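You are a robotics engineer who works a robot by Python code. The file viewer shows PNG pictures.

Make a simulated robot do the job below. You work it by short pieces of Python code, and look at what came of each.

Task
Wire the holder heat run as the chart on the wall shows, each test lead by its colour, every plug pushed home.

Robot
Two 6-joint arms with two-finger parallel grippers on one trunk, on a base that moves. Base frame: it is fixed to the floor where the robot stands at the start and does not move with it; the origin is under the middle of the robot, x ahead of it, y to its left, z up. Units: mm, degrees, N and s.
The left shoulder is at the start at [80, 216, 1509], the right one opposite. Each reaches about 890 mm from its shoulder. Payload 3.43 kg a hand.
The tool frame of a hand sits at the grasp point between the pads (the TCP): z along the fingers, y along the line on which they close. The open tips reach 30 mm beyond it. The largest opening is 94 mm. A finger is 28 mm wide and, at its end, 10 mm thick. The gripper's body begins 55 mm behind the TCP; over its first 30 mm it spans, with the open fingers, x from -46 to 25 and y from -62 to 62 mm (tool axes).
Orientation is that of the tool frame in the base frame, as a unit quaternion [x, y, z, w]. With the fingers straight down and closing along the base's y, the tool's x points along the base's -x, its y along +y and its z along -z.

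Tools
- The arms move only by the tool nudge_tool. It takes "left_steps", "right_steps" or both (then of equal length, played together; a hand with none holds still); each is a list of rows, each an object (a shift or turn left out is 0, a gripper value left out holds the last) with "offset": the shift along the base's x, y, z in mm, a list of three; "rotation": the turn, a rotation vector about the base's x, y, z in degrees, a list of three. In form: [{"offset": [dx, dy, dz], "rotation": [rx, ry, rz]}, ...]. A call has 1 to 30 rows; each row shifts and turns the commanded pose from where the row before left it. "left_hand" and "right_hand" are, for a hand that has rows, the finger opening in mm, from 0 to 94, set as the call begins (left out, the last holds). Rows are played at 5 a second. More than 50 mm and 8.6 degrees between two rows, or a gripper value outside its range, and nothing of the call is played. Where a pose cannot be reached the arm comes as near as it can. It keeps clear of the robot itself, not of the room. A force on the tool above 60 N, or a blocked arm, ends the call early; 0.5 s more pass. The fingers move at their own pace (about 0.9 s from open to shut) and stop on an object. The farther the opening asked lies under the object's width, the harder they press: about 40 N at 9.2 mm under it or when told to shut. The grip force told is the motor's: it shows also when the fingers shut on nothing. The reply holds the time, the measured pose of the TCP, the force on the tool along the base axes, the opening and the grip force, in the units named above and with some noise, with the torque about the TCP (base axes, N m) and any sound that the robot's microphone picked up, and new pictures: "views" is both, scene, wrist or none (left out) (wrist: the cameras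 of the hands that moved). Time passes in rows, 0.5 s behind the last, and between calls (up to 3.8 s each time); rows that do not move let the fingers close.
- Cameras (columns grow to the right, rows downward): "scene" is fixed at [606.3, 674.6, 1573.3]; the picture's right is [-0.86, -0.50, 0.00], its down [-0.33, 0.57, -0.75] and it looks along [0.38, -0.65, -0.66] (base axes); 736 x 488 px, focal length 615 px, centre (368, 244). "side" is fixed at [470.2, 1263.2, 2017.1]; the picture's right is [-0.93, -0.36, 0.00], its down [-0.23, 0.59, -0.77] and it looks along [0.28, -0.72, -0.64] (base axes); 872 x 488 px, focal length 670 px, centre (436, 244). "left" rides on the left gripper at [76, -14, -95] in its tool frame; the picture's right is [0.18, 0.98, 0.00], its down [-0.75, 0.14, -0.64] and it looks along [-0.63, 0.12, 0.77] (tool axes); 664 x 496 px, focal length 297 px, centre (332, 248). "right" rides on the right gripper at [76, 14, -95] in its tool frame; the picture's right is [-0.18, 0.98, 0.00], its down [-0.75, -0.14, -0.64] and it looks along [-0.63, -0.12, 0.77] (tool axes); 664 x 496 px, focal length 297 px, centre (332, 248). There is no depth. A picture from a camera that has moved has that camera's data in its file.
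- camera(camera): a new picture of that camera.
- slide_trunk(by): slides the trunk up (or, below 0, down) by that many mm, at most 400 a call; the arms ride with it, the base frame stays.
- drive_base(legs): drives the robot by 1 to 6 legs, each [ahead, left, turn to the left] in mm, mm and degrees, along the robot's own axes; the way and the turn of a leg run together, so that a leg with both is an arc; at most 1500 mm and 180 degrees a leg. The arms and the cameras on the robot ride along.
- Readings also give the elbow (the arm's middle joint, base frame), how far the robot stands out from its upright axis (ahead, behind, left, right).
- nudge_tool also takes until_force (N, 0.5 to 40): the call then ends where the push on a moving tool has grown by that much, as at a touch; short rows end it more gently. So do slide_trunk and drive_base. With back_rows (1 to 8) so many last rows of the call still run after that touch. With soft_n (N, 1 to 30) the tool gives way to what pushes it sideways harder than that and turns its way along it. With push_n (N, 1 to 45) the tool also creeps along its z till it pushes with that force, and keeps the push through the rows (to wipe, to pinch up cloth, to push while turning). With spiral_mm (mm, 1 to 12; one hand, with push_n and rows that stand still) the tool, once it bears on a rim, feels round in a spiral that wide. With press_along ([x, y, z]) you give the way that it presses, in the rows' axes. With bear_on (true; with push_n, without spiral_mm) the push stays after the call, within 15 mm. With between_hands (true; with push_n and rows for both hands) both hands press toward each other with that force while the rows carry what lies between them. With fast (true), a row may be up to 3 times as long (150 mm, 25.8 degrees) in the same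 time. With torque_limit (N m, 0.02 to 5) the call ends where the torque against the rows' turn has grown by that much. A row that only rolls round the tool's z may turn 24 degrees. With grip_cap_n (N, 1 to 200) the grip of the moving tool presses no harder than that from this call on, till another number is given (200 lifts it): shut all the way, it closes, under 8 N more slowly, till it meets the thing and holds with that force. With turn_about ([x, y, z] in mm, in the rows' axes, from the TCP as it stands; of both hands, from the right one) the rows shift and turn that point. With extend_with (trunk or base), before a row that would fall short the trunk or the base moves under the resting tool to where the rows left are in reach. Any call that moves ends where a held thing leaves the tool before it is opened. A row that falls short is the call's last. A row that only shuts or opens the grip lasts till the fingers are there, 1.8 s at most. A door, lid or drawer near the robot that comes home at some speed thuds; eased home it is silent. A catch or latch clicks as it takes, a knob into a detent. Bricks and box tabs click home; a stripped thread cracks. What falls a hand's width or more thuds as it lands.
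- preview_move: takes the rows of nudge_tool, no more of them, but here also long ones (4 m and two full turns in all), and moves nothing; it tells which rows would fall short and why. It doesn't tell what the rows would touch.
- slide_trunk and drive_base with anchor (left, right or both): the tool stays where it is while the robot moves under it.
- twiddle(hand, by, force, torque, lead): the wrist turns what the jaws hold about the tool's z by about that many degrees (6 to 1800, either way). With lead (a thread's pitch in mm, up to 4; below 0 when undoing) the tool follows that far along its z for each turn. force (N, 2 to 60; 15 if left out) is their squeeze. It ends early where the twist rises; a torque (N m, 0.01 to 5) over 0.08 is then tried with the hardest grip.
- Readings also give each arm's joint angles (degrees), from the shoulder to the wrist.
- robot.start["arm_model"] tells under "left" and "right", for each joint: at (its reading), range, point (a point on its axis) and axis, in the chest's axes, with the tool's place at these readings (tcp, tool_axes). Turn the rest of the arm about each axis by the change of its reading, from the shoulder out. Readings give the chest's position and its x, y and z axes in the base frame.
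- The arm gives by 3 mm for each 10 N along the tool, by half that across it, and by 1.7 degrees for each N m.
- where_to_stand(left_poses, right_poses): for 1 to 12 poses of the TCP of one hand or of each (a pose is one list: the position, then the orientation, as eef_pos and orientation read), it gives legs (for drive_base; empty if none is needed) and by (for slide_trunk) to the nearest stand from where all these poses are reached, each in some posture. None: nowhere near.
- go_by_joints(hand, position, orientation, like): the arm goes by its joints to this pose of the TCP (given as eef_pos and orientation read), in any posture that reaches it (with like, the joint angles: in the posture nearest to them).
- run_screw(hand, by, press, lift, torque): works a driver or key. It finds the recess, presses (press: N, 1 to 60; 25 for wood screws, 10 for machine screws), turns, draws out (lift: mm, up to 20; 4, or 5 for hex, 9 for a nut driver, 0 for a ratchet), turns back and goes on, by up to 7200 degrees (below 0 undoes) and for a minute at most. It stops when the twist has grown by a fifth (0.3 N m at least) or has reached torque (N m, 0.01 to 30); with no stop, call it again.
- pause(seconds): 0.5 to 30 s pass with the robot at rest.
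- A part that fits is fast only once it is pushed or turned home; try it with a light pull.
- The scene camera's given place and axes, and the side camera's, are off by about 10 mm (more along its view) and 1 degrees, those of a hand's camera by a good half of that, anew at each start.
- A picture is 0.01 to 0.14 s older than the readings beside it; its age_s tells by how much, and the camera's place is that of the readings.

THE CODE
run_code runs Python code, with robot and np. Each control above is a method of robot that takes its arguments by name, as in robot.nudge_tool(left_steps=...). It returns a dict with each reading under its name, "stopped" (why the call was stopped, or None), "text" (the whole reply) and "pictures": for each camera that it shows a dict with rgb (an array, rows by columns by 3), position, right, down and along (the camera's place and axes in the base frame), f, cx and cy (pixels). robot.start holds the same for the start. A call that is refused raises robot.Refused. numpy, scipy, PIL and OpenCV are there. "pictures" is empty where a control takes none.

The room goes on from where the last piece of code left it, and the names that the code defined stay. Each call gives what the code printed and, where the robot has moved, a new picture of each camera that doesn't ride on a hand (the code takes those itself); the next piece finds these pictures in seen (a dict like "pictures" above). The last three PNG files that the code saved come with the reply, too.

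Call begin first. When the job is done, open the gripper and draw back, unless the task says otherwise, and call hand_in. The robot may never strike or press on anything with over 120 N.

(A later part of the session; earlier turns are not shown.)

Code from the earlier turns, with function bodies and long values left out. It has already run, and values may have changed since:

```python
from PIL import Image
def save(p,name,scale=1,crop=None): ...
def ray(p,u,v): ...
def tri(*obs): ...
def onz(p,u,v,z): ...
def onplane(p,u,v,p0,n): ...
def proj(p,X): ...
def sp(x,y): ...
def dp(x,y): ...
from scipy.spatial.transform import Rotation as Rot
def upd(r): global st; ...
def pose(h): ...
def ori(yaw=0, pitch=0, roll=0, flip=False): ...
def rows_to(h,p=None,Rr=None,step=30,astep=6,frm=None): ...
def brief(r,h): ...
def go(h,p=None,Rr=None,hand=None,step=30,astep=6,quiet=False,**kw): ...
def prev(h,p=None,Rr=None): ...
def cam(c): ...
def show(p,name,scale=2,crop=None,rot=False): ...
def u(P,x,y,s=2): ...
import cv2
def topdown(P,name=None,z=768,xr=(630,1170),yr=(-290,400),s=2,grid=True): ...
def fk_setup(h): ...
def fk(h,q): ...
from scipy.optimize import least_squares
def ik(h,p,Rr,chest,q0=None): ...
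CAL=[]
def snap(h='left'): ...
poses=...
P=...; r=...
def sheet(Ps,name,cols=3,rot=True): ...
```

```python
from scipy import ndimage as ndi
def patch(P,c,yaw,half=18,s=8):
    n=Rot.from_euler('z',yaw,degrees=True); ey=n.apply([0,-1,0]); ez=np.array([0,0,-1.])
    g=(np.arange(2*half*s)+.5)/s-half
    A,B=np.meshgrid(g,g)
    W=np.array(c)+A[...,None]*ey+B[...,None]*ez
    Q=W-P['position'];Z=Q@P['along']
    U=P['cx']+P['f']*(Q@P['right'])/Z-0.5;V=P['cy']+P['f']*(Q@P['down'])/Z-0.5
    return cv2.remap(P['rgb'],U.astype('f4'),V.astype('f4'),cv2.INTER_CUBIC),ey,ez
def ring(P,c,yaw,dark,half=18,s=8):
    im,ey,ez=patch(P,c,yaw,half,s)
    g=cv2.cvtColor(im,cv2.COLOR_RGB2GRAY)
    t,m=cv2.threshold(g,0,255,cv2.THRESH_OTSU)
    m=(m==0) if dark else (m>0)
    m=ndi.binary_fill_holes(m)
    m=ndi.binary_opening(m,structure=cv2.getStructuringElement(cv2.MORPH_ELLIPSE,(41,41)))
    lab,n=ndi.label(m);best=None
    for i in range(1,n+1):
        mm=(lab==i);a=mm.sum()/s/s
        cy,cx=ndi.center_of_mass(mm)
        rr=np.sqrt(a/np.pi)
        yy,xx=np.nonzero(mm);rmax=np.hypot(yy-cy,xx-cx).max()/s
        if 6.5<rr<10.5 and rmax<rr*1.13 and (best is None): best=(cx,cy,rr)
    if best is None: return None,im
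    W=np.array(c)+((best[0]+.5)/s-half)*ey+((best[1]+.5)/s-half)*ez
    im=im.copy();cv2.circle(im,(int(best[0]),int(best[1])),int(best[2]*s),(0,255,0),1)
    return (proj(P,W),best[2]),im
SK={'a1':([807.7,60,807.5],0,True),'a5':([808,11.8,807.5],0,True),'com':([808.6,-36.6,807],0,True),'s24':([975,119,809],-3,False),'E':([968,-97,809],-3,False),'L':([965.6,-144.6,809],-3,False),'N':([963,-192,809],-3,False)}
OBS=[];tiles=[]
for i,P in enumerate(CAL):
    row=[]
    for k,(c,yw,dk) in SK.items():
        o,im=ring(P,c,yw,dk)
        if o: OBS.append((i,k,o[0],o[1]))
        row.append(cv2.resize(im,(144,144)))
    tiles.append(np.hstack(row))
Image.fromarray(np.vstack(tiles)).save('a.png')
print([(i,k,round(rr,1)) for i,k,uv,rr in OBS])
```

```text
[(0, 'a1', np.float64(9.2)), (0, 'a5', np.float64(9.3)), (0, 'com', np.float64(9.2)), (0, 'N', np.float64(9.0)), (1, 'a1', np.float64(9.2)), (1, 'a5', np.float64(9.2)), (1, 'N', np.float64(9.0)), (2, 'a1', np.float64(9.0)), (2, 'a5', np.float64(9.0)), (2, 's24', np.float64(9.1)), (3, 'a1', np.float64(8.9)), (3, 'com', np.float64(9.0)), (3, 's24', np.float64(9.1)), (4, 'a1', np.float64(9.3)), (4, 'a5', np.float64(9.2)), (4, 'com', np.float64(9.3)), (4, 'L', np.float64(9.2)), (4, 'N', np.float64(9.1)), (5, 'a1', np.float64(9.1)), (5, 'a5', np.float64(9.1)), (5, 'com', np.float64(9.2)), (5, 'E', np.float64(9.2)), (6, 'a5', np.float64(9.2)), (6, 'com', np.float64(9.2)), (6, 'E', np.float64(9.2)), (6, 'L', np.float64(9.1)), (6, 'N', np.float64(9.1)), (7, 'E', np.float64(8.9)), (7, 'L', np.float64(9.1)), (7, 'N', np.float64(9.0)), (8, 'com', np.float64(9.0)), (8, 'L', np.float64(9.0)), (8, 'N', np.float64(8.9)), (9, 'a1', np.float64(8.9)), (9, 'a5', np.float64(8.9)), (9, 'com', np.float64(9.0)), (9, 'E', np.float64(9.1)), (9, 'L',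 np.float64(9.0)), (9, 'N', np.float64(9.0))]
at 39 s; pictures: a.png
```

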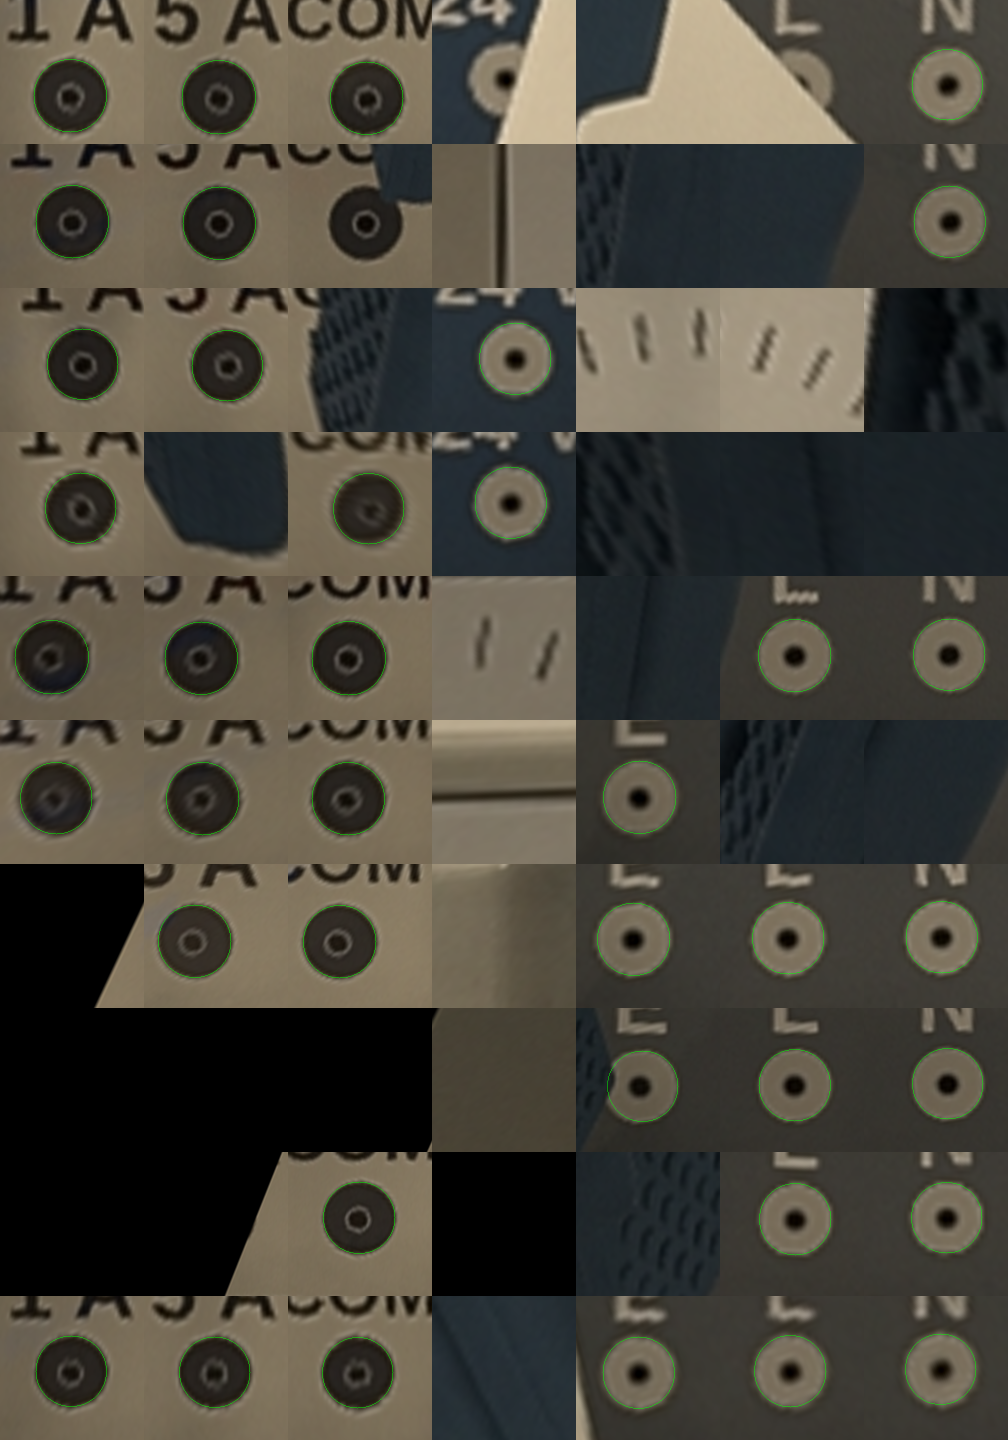

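```python
OB=[o for o in OBS if not(o[0]==7 and o[1]=='E')]
keys=list(SK)
def camM(P): return np.array([P['right'],P['down'],P['along']]).T
Mn=np.mean([P['R'].inv().as_matrix()@camM(P) for P in CAL],0);Mn=Rot.from_matrix(Mn).as_matrix()
print(Mn.round(4))
for P in CAL: print(Rot.from_matrix(P['R'].inv().as_matrix()@camM(P)@Mn.T).as_rotvec(degrees=True).round(2),end=' ')
def corr(P,x,mode):
    if mode=='pic': M=camM(P);p=P['position']
    else: M=P['R'].as_matrix()@Mn;p=P['tcp']+P['R'].apply([76,-14,-95])
    M2=M@Rot.from_rotvec(x[3:6],degrees=True).as_matrix()
    Q=dict(P);Q['position']=p+M@x[:3];Q['right'],Q['down'],Q['along']=M2.T
    return Q
for mode in('pic','tcp'):
    def f(x):
        Cs=[corr(P,x,mode) for P in CAL];X=x[6:].reshape(-1,3)
        return np.concatenate([proj(Cs[i],X[keys.index(k)])-uv for i,k,uv,_ in OB]+[x[:3]/10])
    x0=np.r_[np.zeros(6),np.concatenate([SK[k][0] for k in keys])]
    s_=least_squares(f,x0)
    print('\n',mode,'rms',np.sqrt(np.mean(s_.fun**2)),s_.x[:6].round(2),(Mn@s_.x[:3]).round(2));print(s_.x[6:].reshape(-1,3).round(1))
```

```text
[[ 0.1845 -0.7532 -0.6314]
 [ 0.9828  0.1414  0.1185]
 [-0.     -0.6424  0.7663]]
[ 0.01 -0.05  0.06] [-0.08  0.07 -0.08] [-0.11  0.01  0.11] [ 0.11 -0.02 -0.04] [-0.15 -0.11 -0.08] [ 0.14  0.02 -0.01] [0.05 0.05 0.03] [-0.01  0.06 -0.01] [ 0.06 -0.04  0.04] [-0.02  0.02 -0.02] 
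 pic rms 0.5042700929849583 [-3.78 -3.02  0.9   0.32  0.21 -0.49] [ 1.01 -4.04  2.63]
[[ 802.8   55.3  804.7]
 [ 803.2    7.6  804.9]
 [ 804.   -40.2  805.1]
 [ 974.   114.2  803.3]
 [ 963.3  -97.9  805.3]
 [ 964.9 -148.   803.8]
 [ 962.6 -197.6  804.4]]

 tcp rms 0.3391012395806151 [-4.06 -2.5  -1.97 -0.04 -0.01 -0.21] [ 2.38 -4.58  0.1 ]
[[ 803.8   54.7  807.6]
 [ 804.     6.8  807.4]
 [ 804.5  -41.5  807.1]
 [ 972.2  113.7  809.2]
 [ 967.8 -100.1  806.8]
 [ 965.2 -150.3  807.4]
 [ 964.2 -200.5  806.9]]
at 39 s; pictures: none, as the robot has not moved
```

```python
XC=s_.x[:6].copy(); SKfit=dict(zip(keys,s_.x[6:].reshape(-1,3)))
def C(P): return corr(P,XC,'tcp')
def toolcam():
    M2=Mn@Rot.from_rotvec(XC[3:6],degrees=True).as_matrix()
    return dict(position=np.array([76,-14,-95])+Mn@XC[:3],right=M2[:,0],down=M2[:,1],along=M2[:,2],f=297.2,cx=332.,cy=248.)
TC=toolcam()
for nm,(x,y) in {'Lnear':(439,575),'Lfar':(481,490),'Rnear':(847,648),'Rfar':(846,548)}.items():
    print(nm,onz(*u(TC,x,y),30), onplane(*u(TC,x,y),[0,47 if nm[0]=='L' else -47,0],[0,1,0]))
a=topdown(C(CAL[2]),None,z=778,xr=(720,830),yr=(130,240),s=6)
b=topdown(C(CAL[3]),None,z=778,xr=(720,830),yr=(130,240),s=6)
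c=topdown(C(CAL[0]),None,z=778,xr=(720,830),yr=(130,240),s=6)
Image.fromarray(np.hstack([a,b,c])).save('a.png')
```

```text
Lnear [10.8 50.5 30. ] [14.2 47.  23.7]
Lfar [-17.3  50.8  30. ] [-12.   47.   23.1]
Rnear [ 11.6 -48.3  30. ] [ 14.4 -47.   24.7]
Rfar [-16.4 -48.2  30. ] [-12.5 -47.   24.8]
at 39 s; pictures: a.png
```

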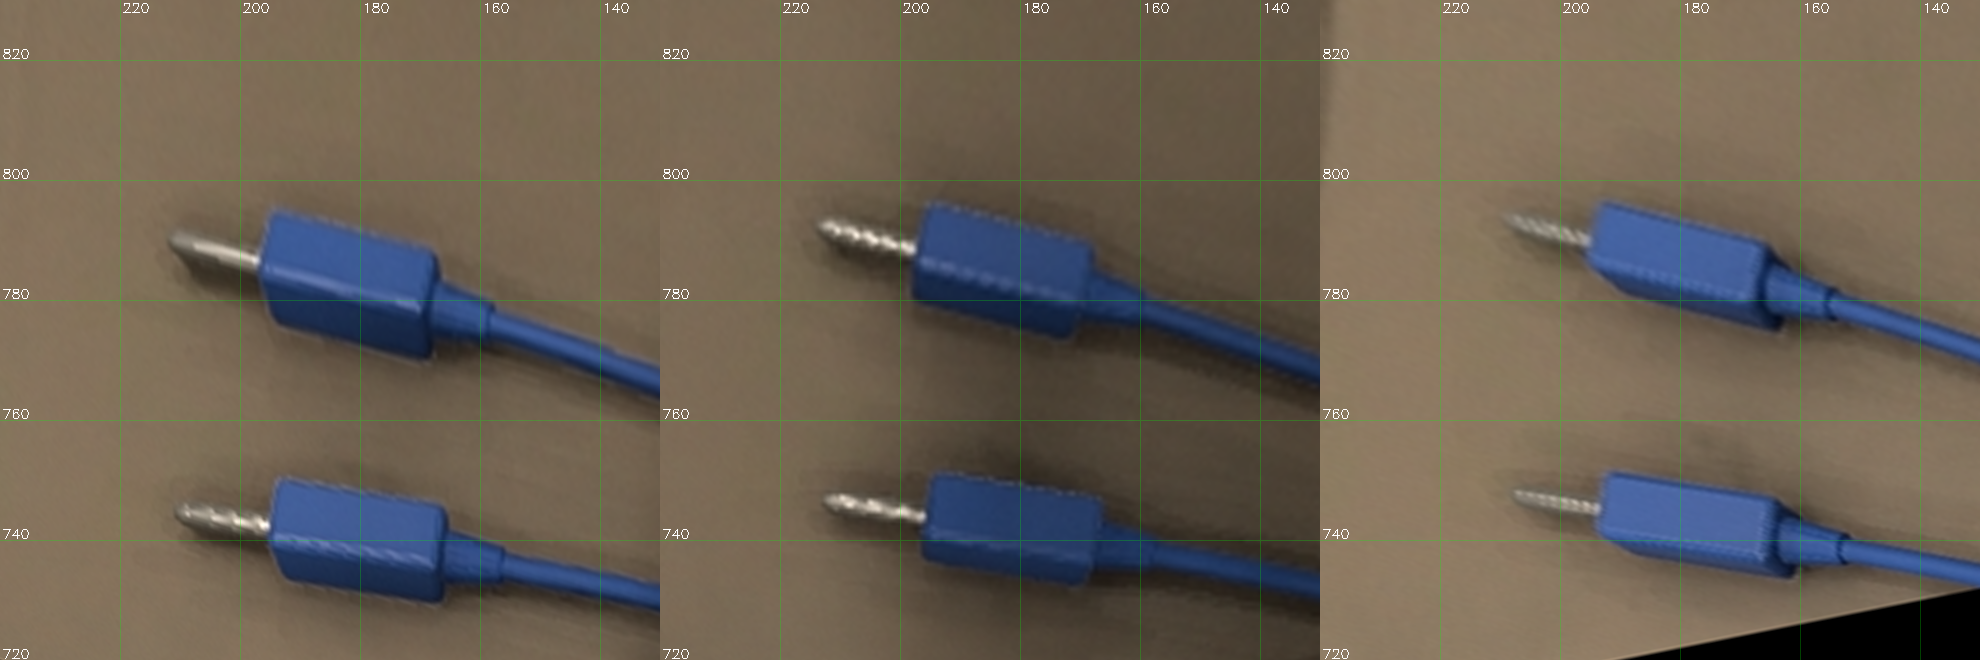

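```python
for nm,(x,y) in {'railL_lo':(200,262),'railR_lo':(1040,360),'railL_hi':(85,75),'railR_hi':(1162,158)}.items():
    print(nm,[onplane(*u(TC,x,y),[xx,0,0],[1,0,0]) for xx in (18,22,25)])
def sh(i,x,y):
    j=i-1;return u(C(CAL[i]),x-664*(j%3),y-496*(j//3),1)
print('bot fr',tri(sh(1,437,375),sh(4,382,843),sh(5,1001,854),sh(6,1489,899),sh(9,1605,1341)))
print('bot fl',tri(sh(1,261,343),sh(2,982,326),sh(3,1683,342),sh(9,1447,1313)))
print('bot br',tri(sh(5,1044,776),sh(6,1571,802),sh(7,194,1302),sh(8,845,1302)))
print('top fr',tri(sh(4,410,692),sh(5,968,717),sh(3,1884,258),u(C(CAL[0]),1088,667)))
print('tb top fr',tri(sh(1,581,236),sh(4,651,755),sh(7,410,1204),sh(8,995,1208),sh(9,1749,1226)))
print('tb bot fr',tri(sh(1,552,298),sh(4,602,823),sh(7,395,1304),sh(8,991,1267),sh(6,1728,801)))
prev('left',[800,-140,960],ori(45,20))
r=go('left',[800,-140,960],ori(45,20))
prev('left',[865,-120,950],ori(90,25))
```

```text
railL_lo [array([ 18. ,  54.2, -55.2]), array([ 22. ,  49.4, -57.8]), array([ 25. ,  45.7, -59.8])]
railR_lo [array([ 18. , -49.3, -54.5]), array([ 22. , -47.3, -57.2]), array([ 25. , -45.8, -59.2])]
railL_hi [array([ 18. ,  53.8, -75.7]), array([ 22.,  49., -77.]), array([ 25. ,  45.4, -77.9])]
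railR_hi [array([ 18. , -49.5, -75.1]), array([ 22. , -47.4, -76.4]), array([ 25. , -45.9, -77.4])]
bot fr (array([805.2, -67.3, 766.5]), [1.1, 0.9, 2.4, 1.2, 1.5])
bot fl (array([803.2,  78.7, 766.6]), [1.0, 0.4, 0.4, 0.9])
bot br (array([930.8, -66.5, 762.3]), [2.1, 5.5, 2.7, 0.7])
top fr (array([805.7, -65.6, 901.1]), [1.3, 0.2, 1.2, 0.8])
tb top fr (array([ 964.1, -226.7,  848.8]), [1.7, 3.5, 7.5, 4.1, 2.1])
tb bot fr (array([ 969.8, -230.8,  762. ]), [0.2, 1.1, 0.3, 1.9, 1.1])
every row is in reach
left t 41.9 pos [ 800.9 -136.9  958.8] z [ 0.243  0.241 -0.939] x [-0.665 -0.663 -0.343] F [0.0, 0.1, -0.4] open 94.0 grip 0.0 stop None
   > left joints allow a turn about the tool's z of: [250.0, -90.0]
every row is in reach
at 42 s; pictures: scene, side
```

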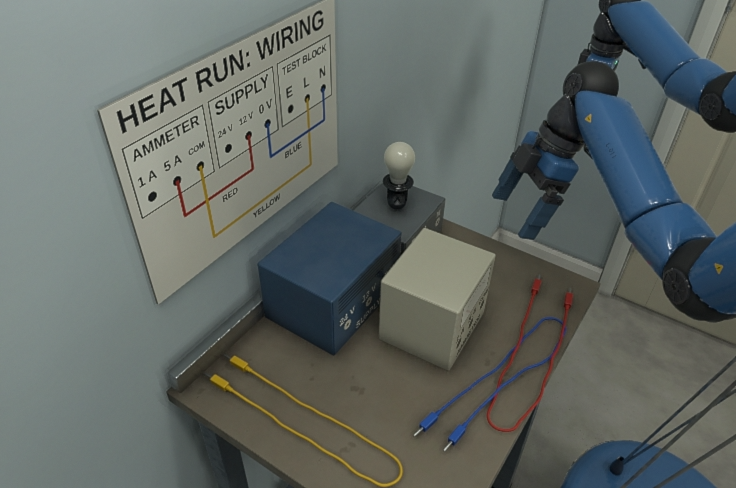

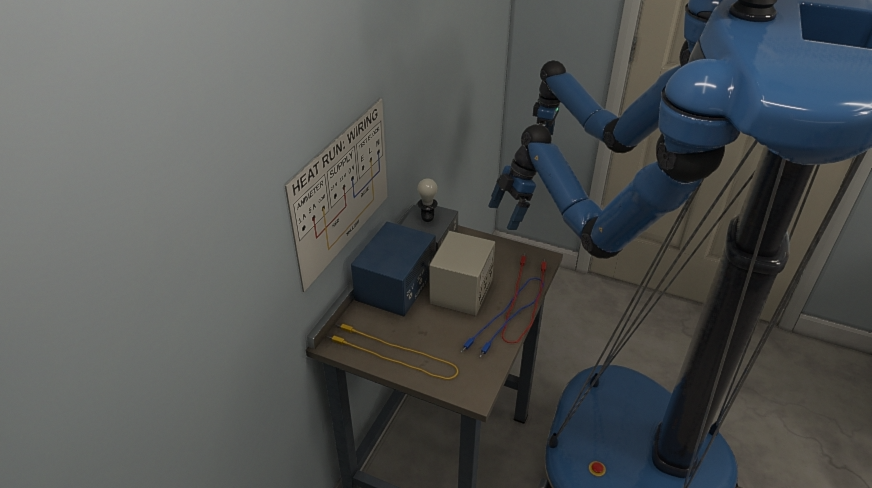

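```python
r=go('left',[864,-125,940],ori(90,30),hand=70)
r=go('left',[864,-112,812],ori(90,30),step=20,until_force=8)
P=snap();show(P,'a.png',1.5,rot=True)
```

```text
left t 44.3 pos [ 863.7 -125.9  942. ] z [ 0.001  0.501 -0.865] x [ 0.    -0.865 -0.501] F [-0.1, 0.6, 0.0] open 69.9 grip 0.1 stop None
   > left joints allow a turn about the tool's z of: [290.0, -40.0]
left t 48.5 pos [ 861.8 -116.   850.3] z [ 0.002  0.501 -0.865] x [-0.002 -0.865 -0.501] F [0.0, -0.6, 0.8] open 69.9 grip 0.0 stop None
   > left hand out of reach, approached as far as the arm can: row 6 (row 6: the arm is stretched; short by 19.0 mm and 0.0 degrees)
   > left joints allow a turn about the tool's z of: [300.0, -30.0]
at 49 s; pictures: scene, side, a.png
```

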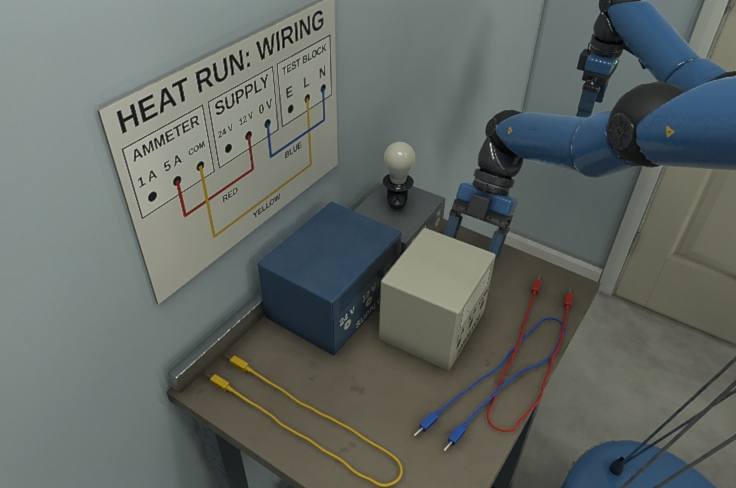

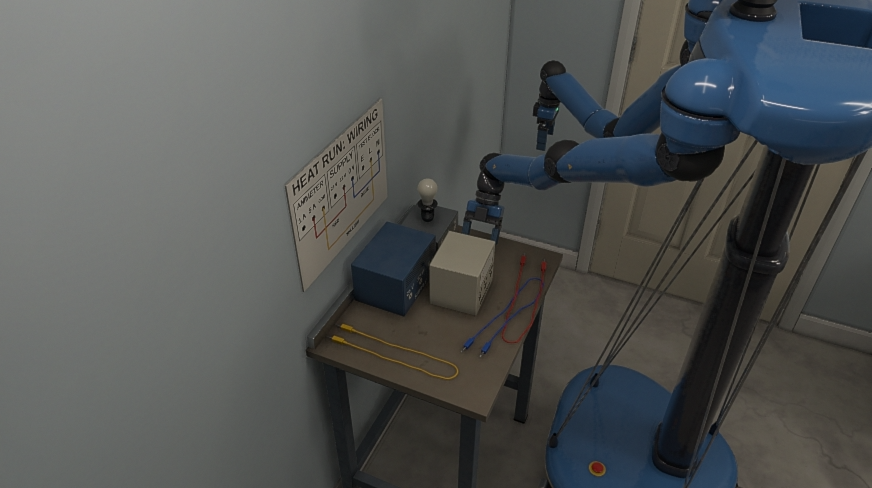

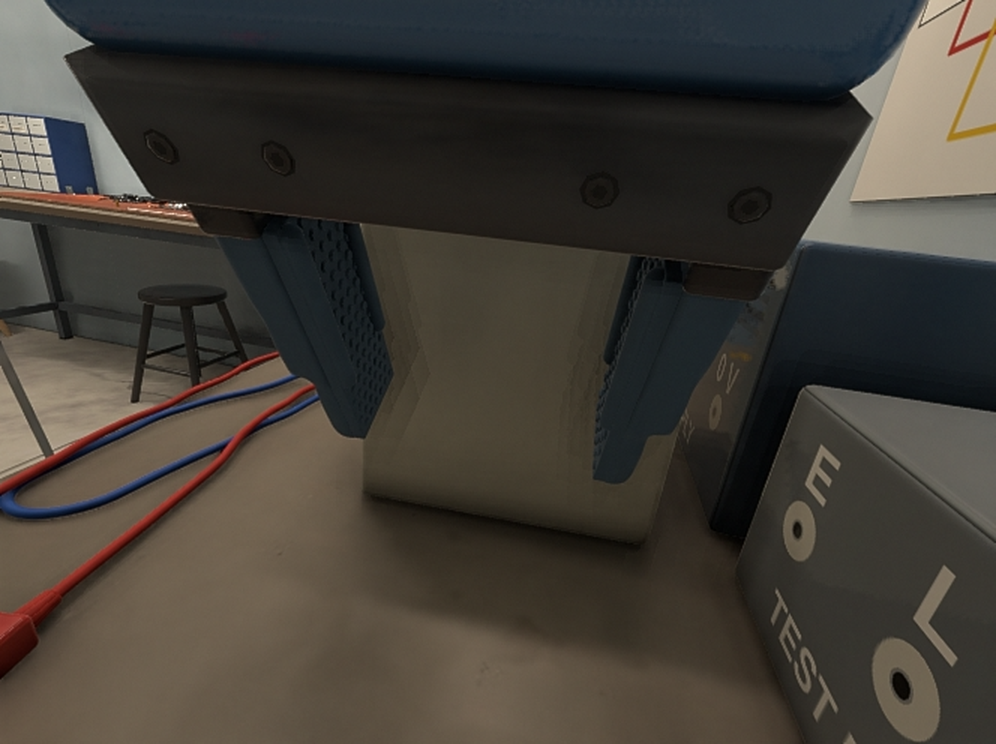

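```python
r=go('left',[864,-112,885],ori(90,30))
r=upd(robot.slide_trunk(by=-65)); brief(r,'left'); print(r['chest position'])
r=go('left',[865,-108,812],ori(90,30))
r=go('left',[865,-82,812],ori(90,30),step=3,until_force=3)
P=snap();show(P,'a.png',1.5,rot=True)
```

```text
left t 50.1 pos [ 864.2 -111.3  883.7] z [ 0.003  0.497 -0.868] x [-0.001 -0.868 -0.497] F [-0.2, 0.0, -0.4] open 69.9 grip 0.1 stop None
   > left joints allow a turn about the tool's z of: [300.0, -40.0]
left t 51.5 pos [ 865.4 -111.5  818.7] z [ 0.003  0.5   -0.866] x [ 0.001 -0.866 -0.5  ] F [0.0, -0.1, 1.1] open 69.9 grip 0.1 stop None
[329.6, -69.9, 1324.4]
left t 52.3 pos [ 864.4 -107.8  811.9] z [-0.004  0.497 -0.868] x [-0.006 -0.868 -0.497] F [0.1, 0.2, 0.4] open 69.9 grip 0.1 stop None
   > left joints allow a turn about the tool's z of: [300.0, -40.0]
left t 54.1 pos [864.8 -96.2 810.6] z [-0.005  0.495 -0.869] x [-0.004 -0.869 -0.495] F [0.5, 0.5, 0.3] open 69.9 grip 0.2 stop stopped in row 6 (left hand): the force on the tool changed by as much as was asked; the commanded pose now lies on the row's line, as far along as the tool got
   > left joints allow a turn about the tool's z of: [300.0, -40.0]
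   > stopped in row 6 (left hand): the force on the tool changed by as much as was asked; the commanded pose now lies on the row's line, as far along as the tool got
at 55 s; pictures: scene, side, a.png
```

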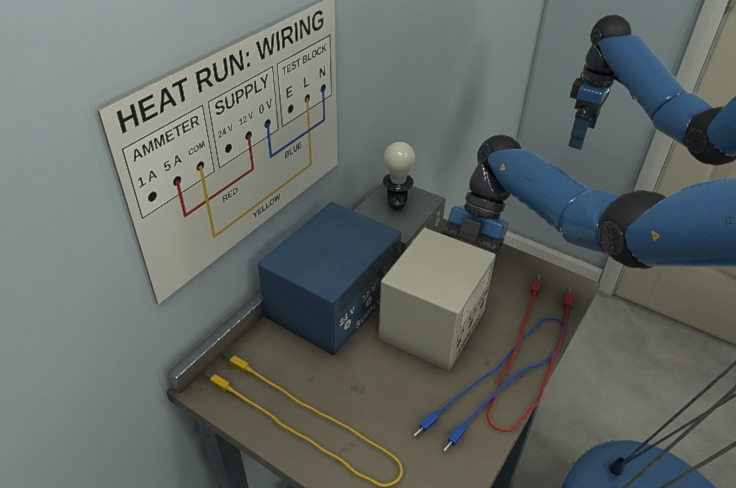

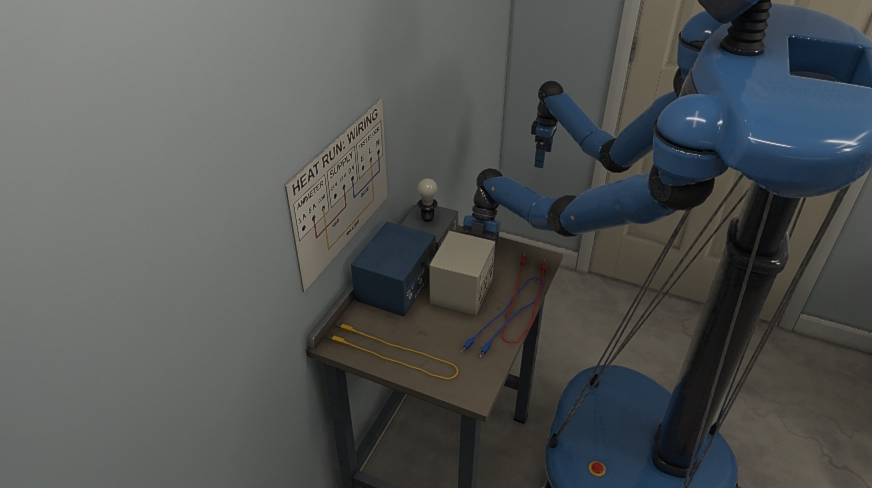

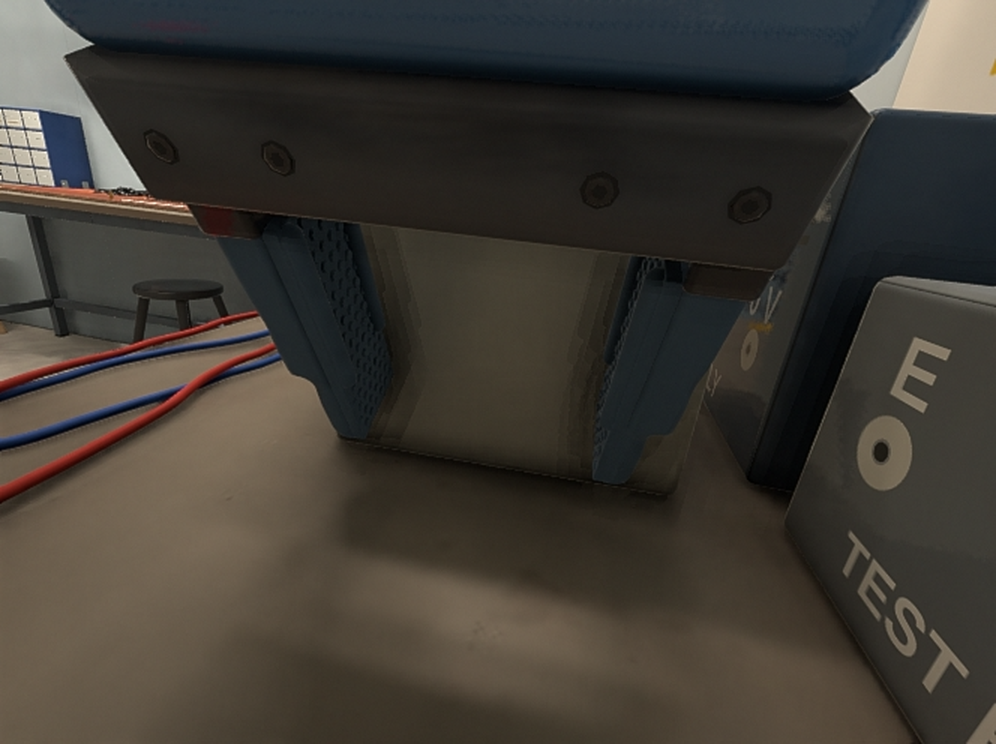

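```python
def nud(h,off,n=1,rot=(0,0,0),hand=None,still=0,quiet=False,**kw):
    rows=[{'offset':(np.array(off,float)/n).tolist(),'rotation':(np.array(rot,float)/n).tolist()} for _ in range(n)]+[{'offset':[0,0,0]} for _ in range(still)]
    a={h+'_steps':rows}
    if hand is not None: a[h+'_hand']=hand
    r=upd(robot.nudge_tool(**a,**kw))
    if not quiet: brief(r,h)
    return r
def brief(r,h):
    p,q=pose(h)
    print(h,'t',r.get('time'),'pos',p,'z',q.as_matrix()[:,2].round(3),'x',q.as_matrix()[:,0].round(3),'F',r.get(h+'_force'),'T',r.get(h+'_wrist_torque'),'open',r.get(h+'_opening'),'grip',r.get(h+'_grip_force'))
    for line in r['text'].split('\n'):
        key=line.split(':')[0]
        if key not in robot.start and 'joints allow' not in line: print('   >',line)
r=nud('left',[1.5,25,0],n=10,until_force=22)
```

```text
left t 57.1 pos [864.8 -75.8 812.8] z [ 0.003  0.492 -0.87 ] x [-0.002 -0.87  -0.492] F [0.6, -11.8, 1.0] T [-0.22, 0.0, -0.04] open 69.9 grip 0.1
at 57 s; pictures: scene, side
```

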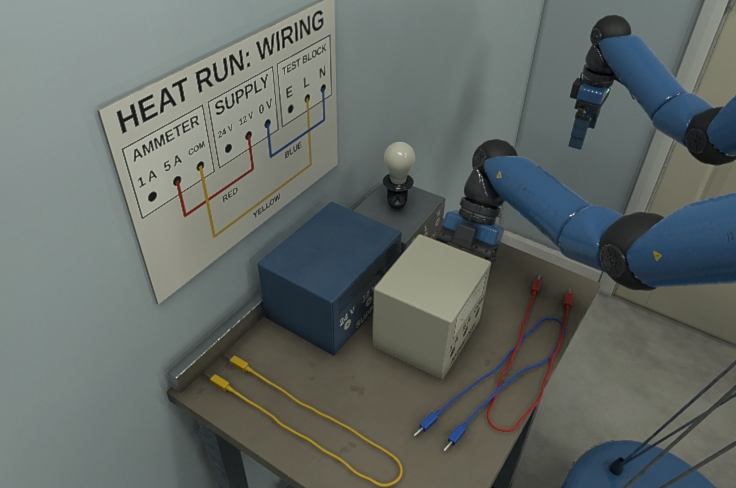

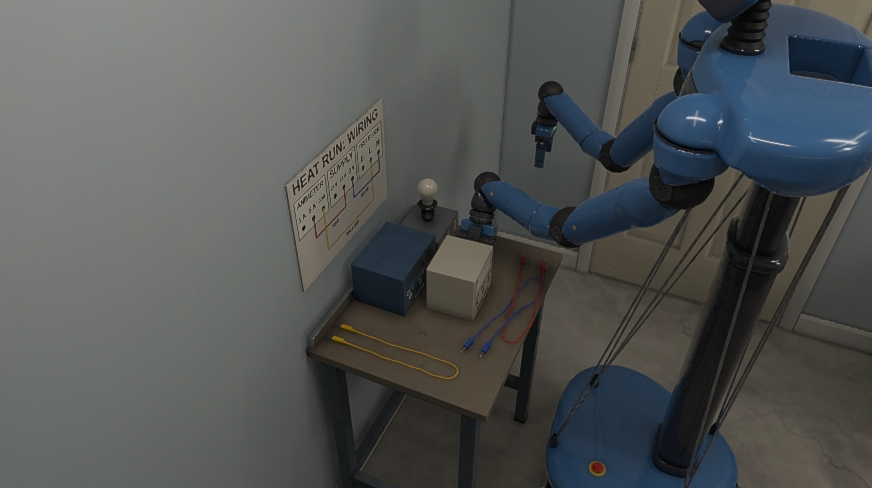

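```python
r=nud('left',[8,65,0],n=15,until_force=15)
S=cam('scene');save(S,'s.png',3,(160,130,620,488))
```

```text
left t 59.0 pos [868.6 -51.6 811.4] z [-0.003  0.496 -0.868] x [-0.005 -0.868 -0.496] F [-0.5, 0.4, 0.2] T [-0.02, 0.02, -0.01] open 69.9 grip 0.1
   > stopped in row 7 (left hand): the force on the tool changed by as much as was asked; the commanded pose now lies on the row's line, as far along as the tool got
at 59 s; pictures: scene, side, s.png
```

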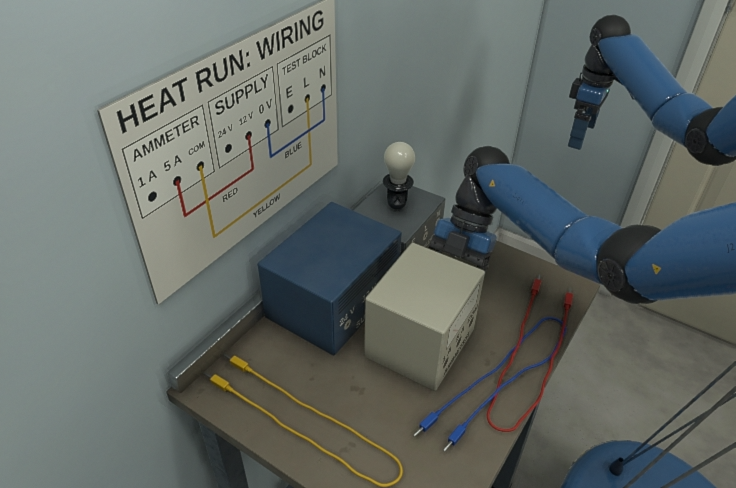

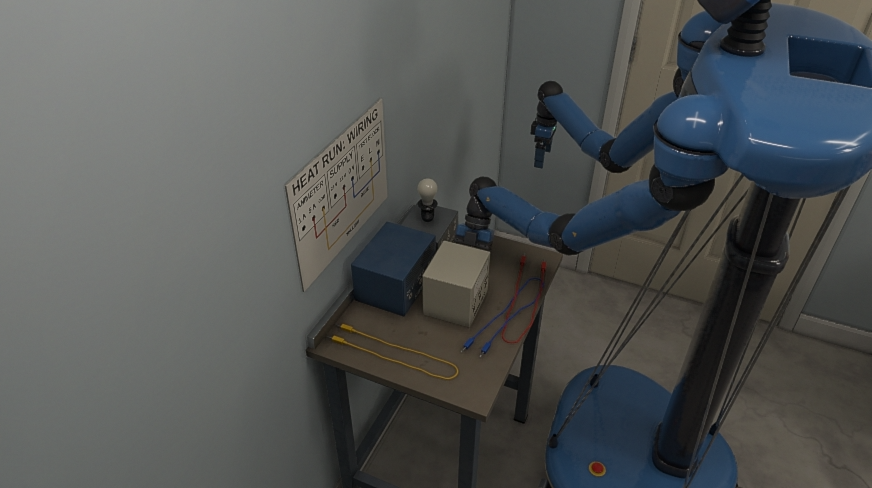

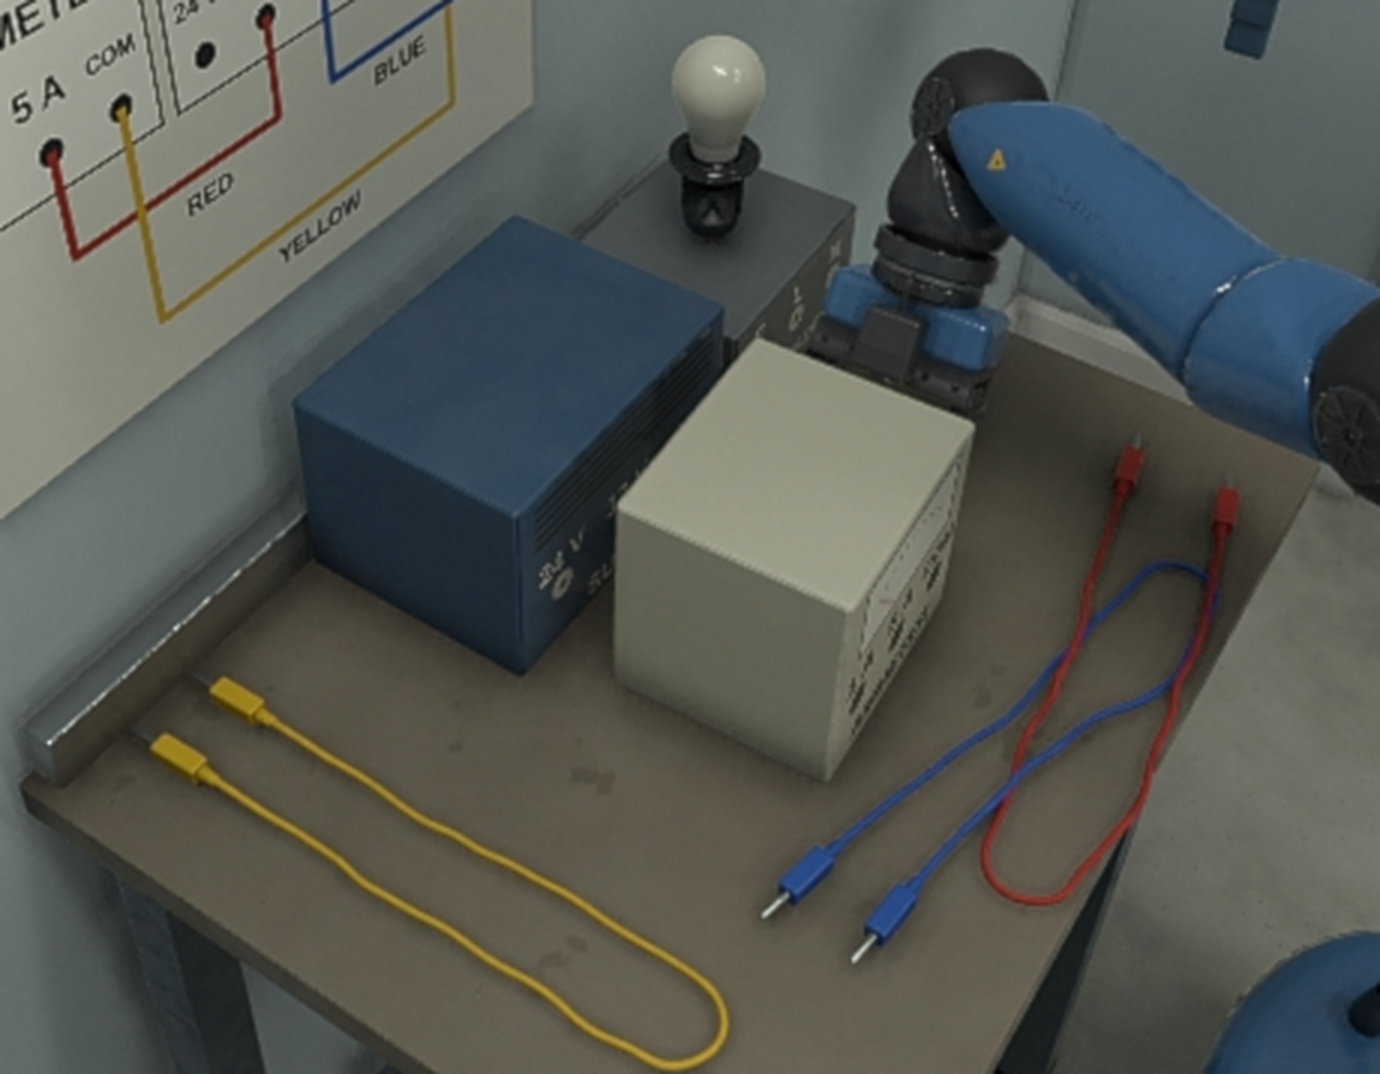

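```python
r=nud('left',[7,62,0],n=20,until_force=25)
if not r['stopped']:
    r=nud('left',[3,58,0],n=20,until_force=25)
S=cam('scene');save(S,'s.png',3,(160,130,620,488))
```

```text
left t 63.5 pos [874.8   3.1 812.7] z [ 0.003  0.491 -0.871] x [ 0.007 -0.871 -0.491] F [-0.5, -11.9, -0.3] T [-0.22, 0.02, 0.1] open 69.9 grip 0.1
left t 68.0 pos [877.2  62.4 811.6] z [ 0.002  0.493 -0.87 ] x [ 0.005 -0.87  -0.493] F [0.3, -11.3, 0.1] T [-0.24, 0.0, 0.15] open 69.9 grip 0.0
at 68 s; pictures: scene, side, s.png
```

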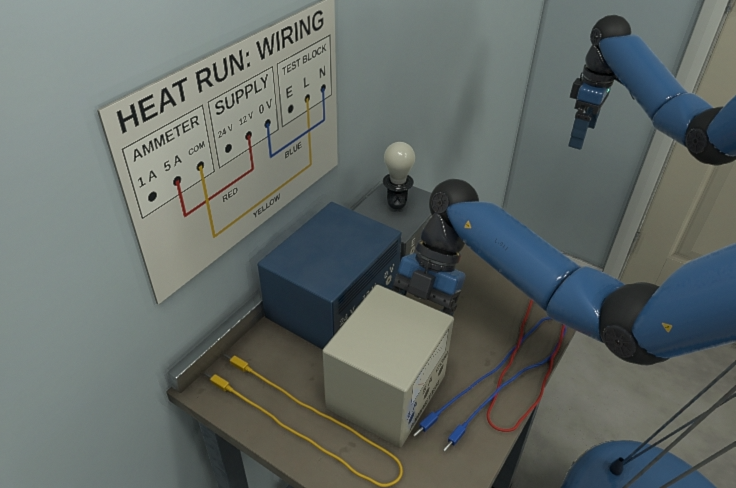

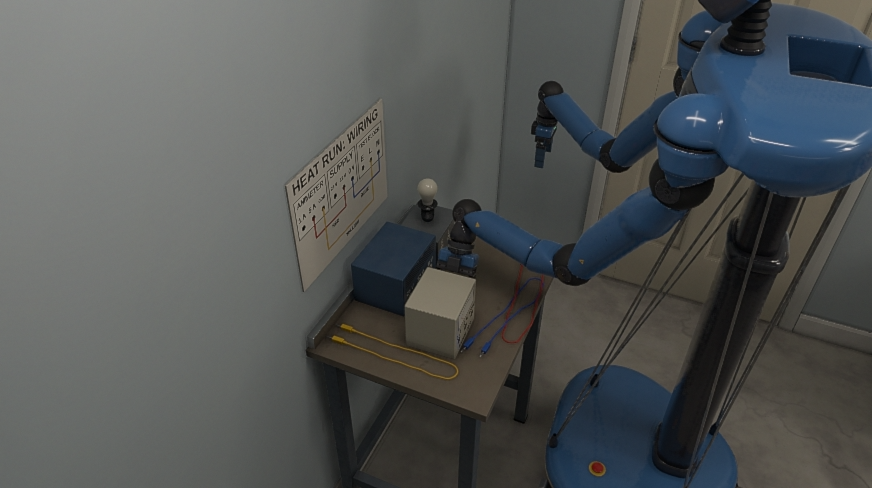

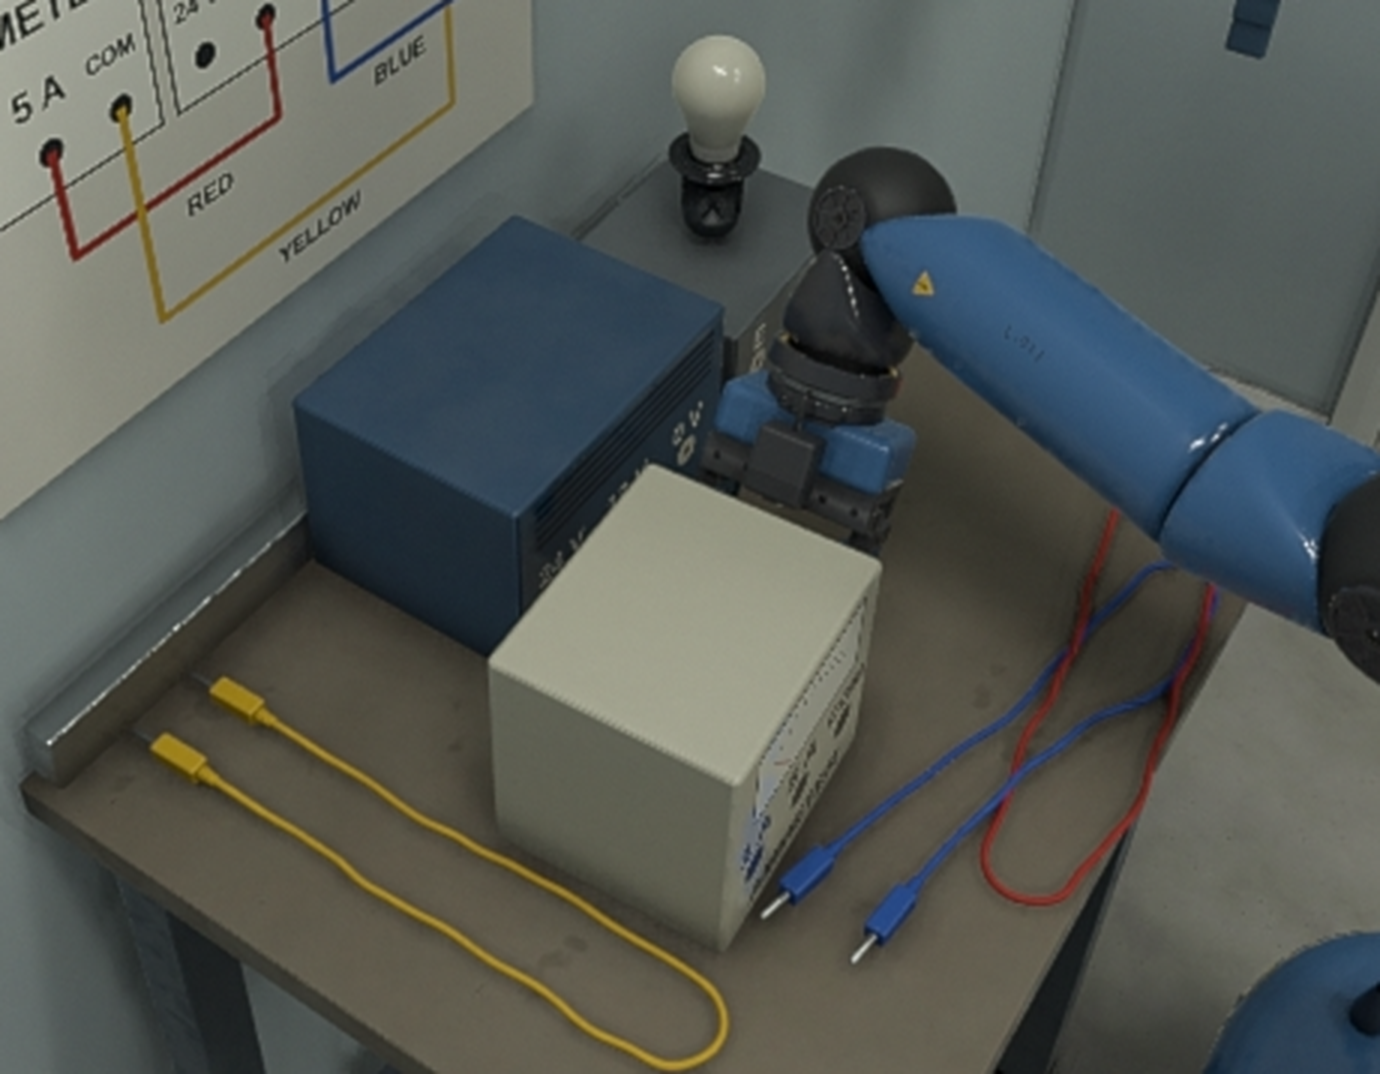

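```python
r=nud('left',[0,11,0],n=5,until_force=25)
r=nud('left',[-5,-40,10],n=3)
r=go('left',[850,-20,900],ori(90,25))
r=go('left',[840,-20,900],ori(0,25),hand=94)
V=[snap()]
for p,Rr in [([870,-10,860],ori(-3,22)),([850,-70,880],ori(25,25,10)),([770,40,880],ori(-10,20))]:
    r=go('left',p,Rr,quiet=True); V.append(snap())
sheet(V,'a.png',2)
```

```text
left t 69.6 pos [875.5  71.4 814.1] z [ 0.001  0.492 -0.87 ] x [ 0.006 -0.87  -0.492] F [-0.4, -11.8, 0.6] T [-0.22, -0.04, 0.11] open 69.9 grip 0.1
left t 70.7 pos [871.9  38.4 821.2] z [-0.004  0.503 -0.864] x [ 0.003 -0.864 -0.503] F [-0.5, 0.5, 0.7] T [0.0, -0.05, -0.01] open 69.9 grip 0.0
left t 71.8 pos [857.3  -2.6 874.6] z [ 0.008  0.45  -0.893] x [-0.002 -0.893 -0.45 ] F [1.1, -1.0, -0.3] T [0.01, -0.01, 0.01] open 69.9 grip 0.1
   > left hand out of reach, approached as far as the arm can: row 3 (row 3: joint 5 at its end (1 is at the shoulder); short by 10.0 mm and 0.0 degrees)
left t 75.1 pos [839.1 -19.1 898.8] z [ 0.425  0.006 -0.905] x [-0.905  0.001 -0.425] F [-0.1, 0.2, -0.2] T [0.01, -0.01, -0.01] open 93.9 grip 0.0
at 81 s; pictures: scene, side, a.png
```

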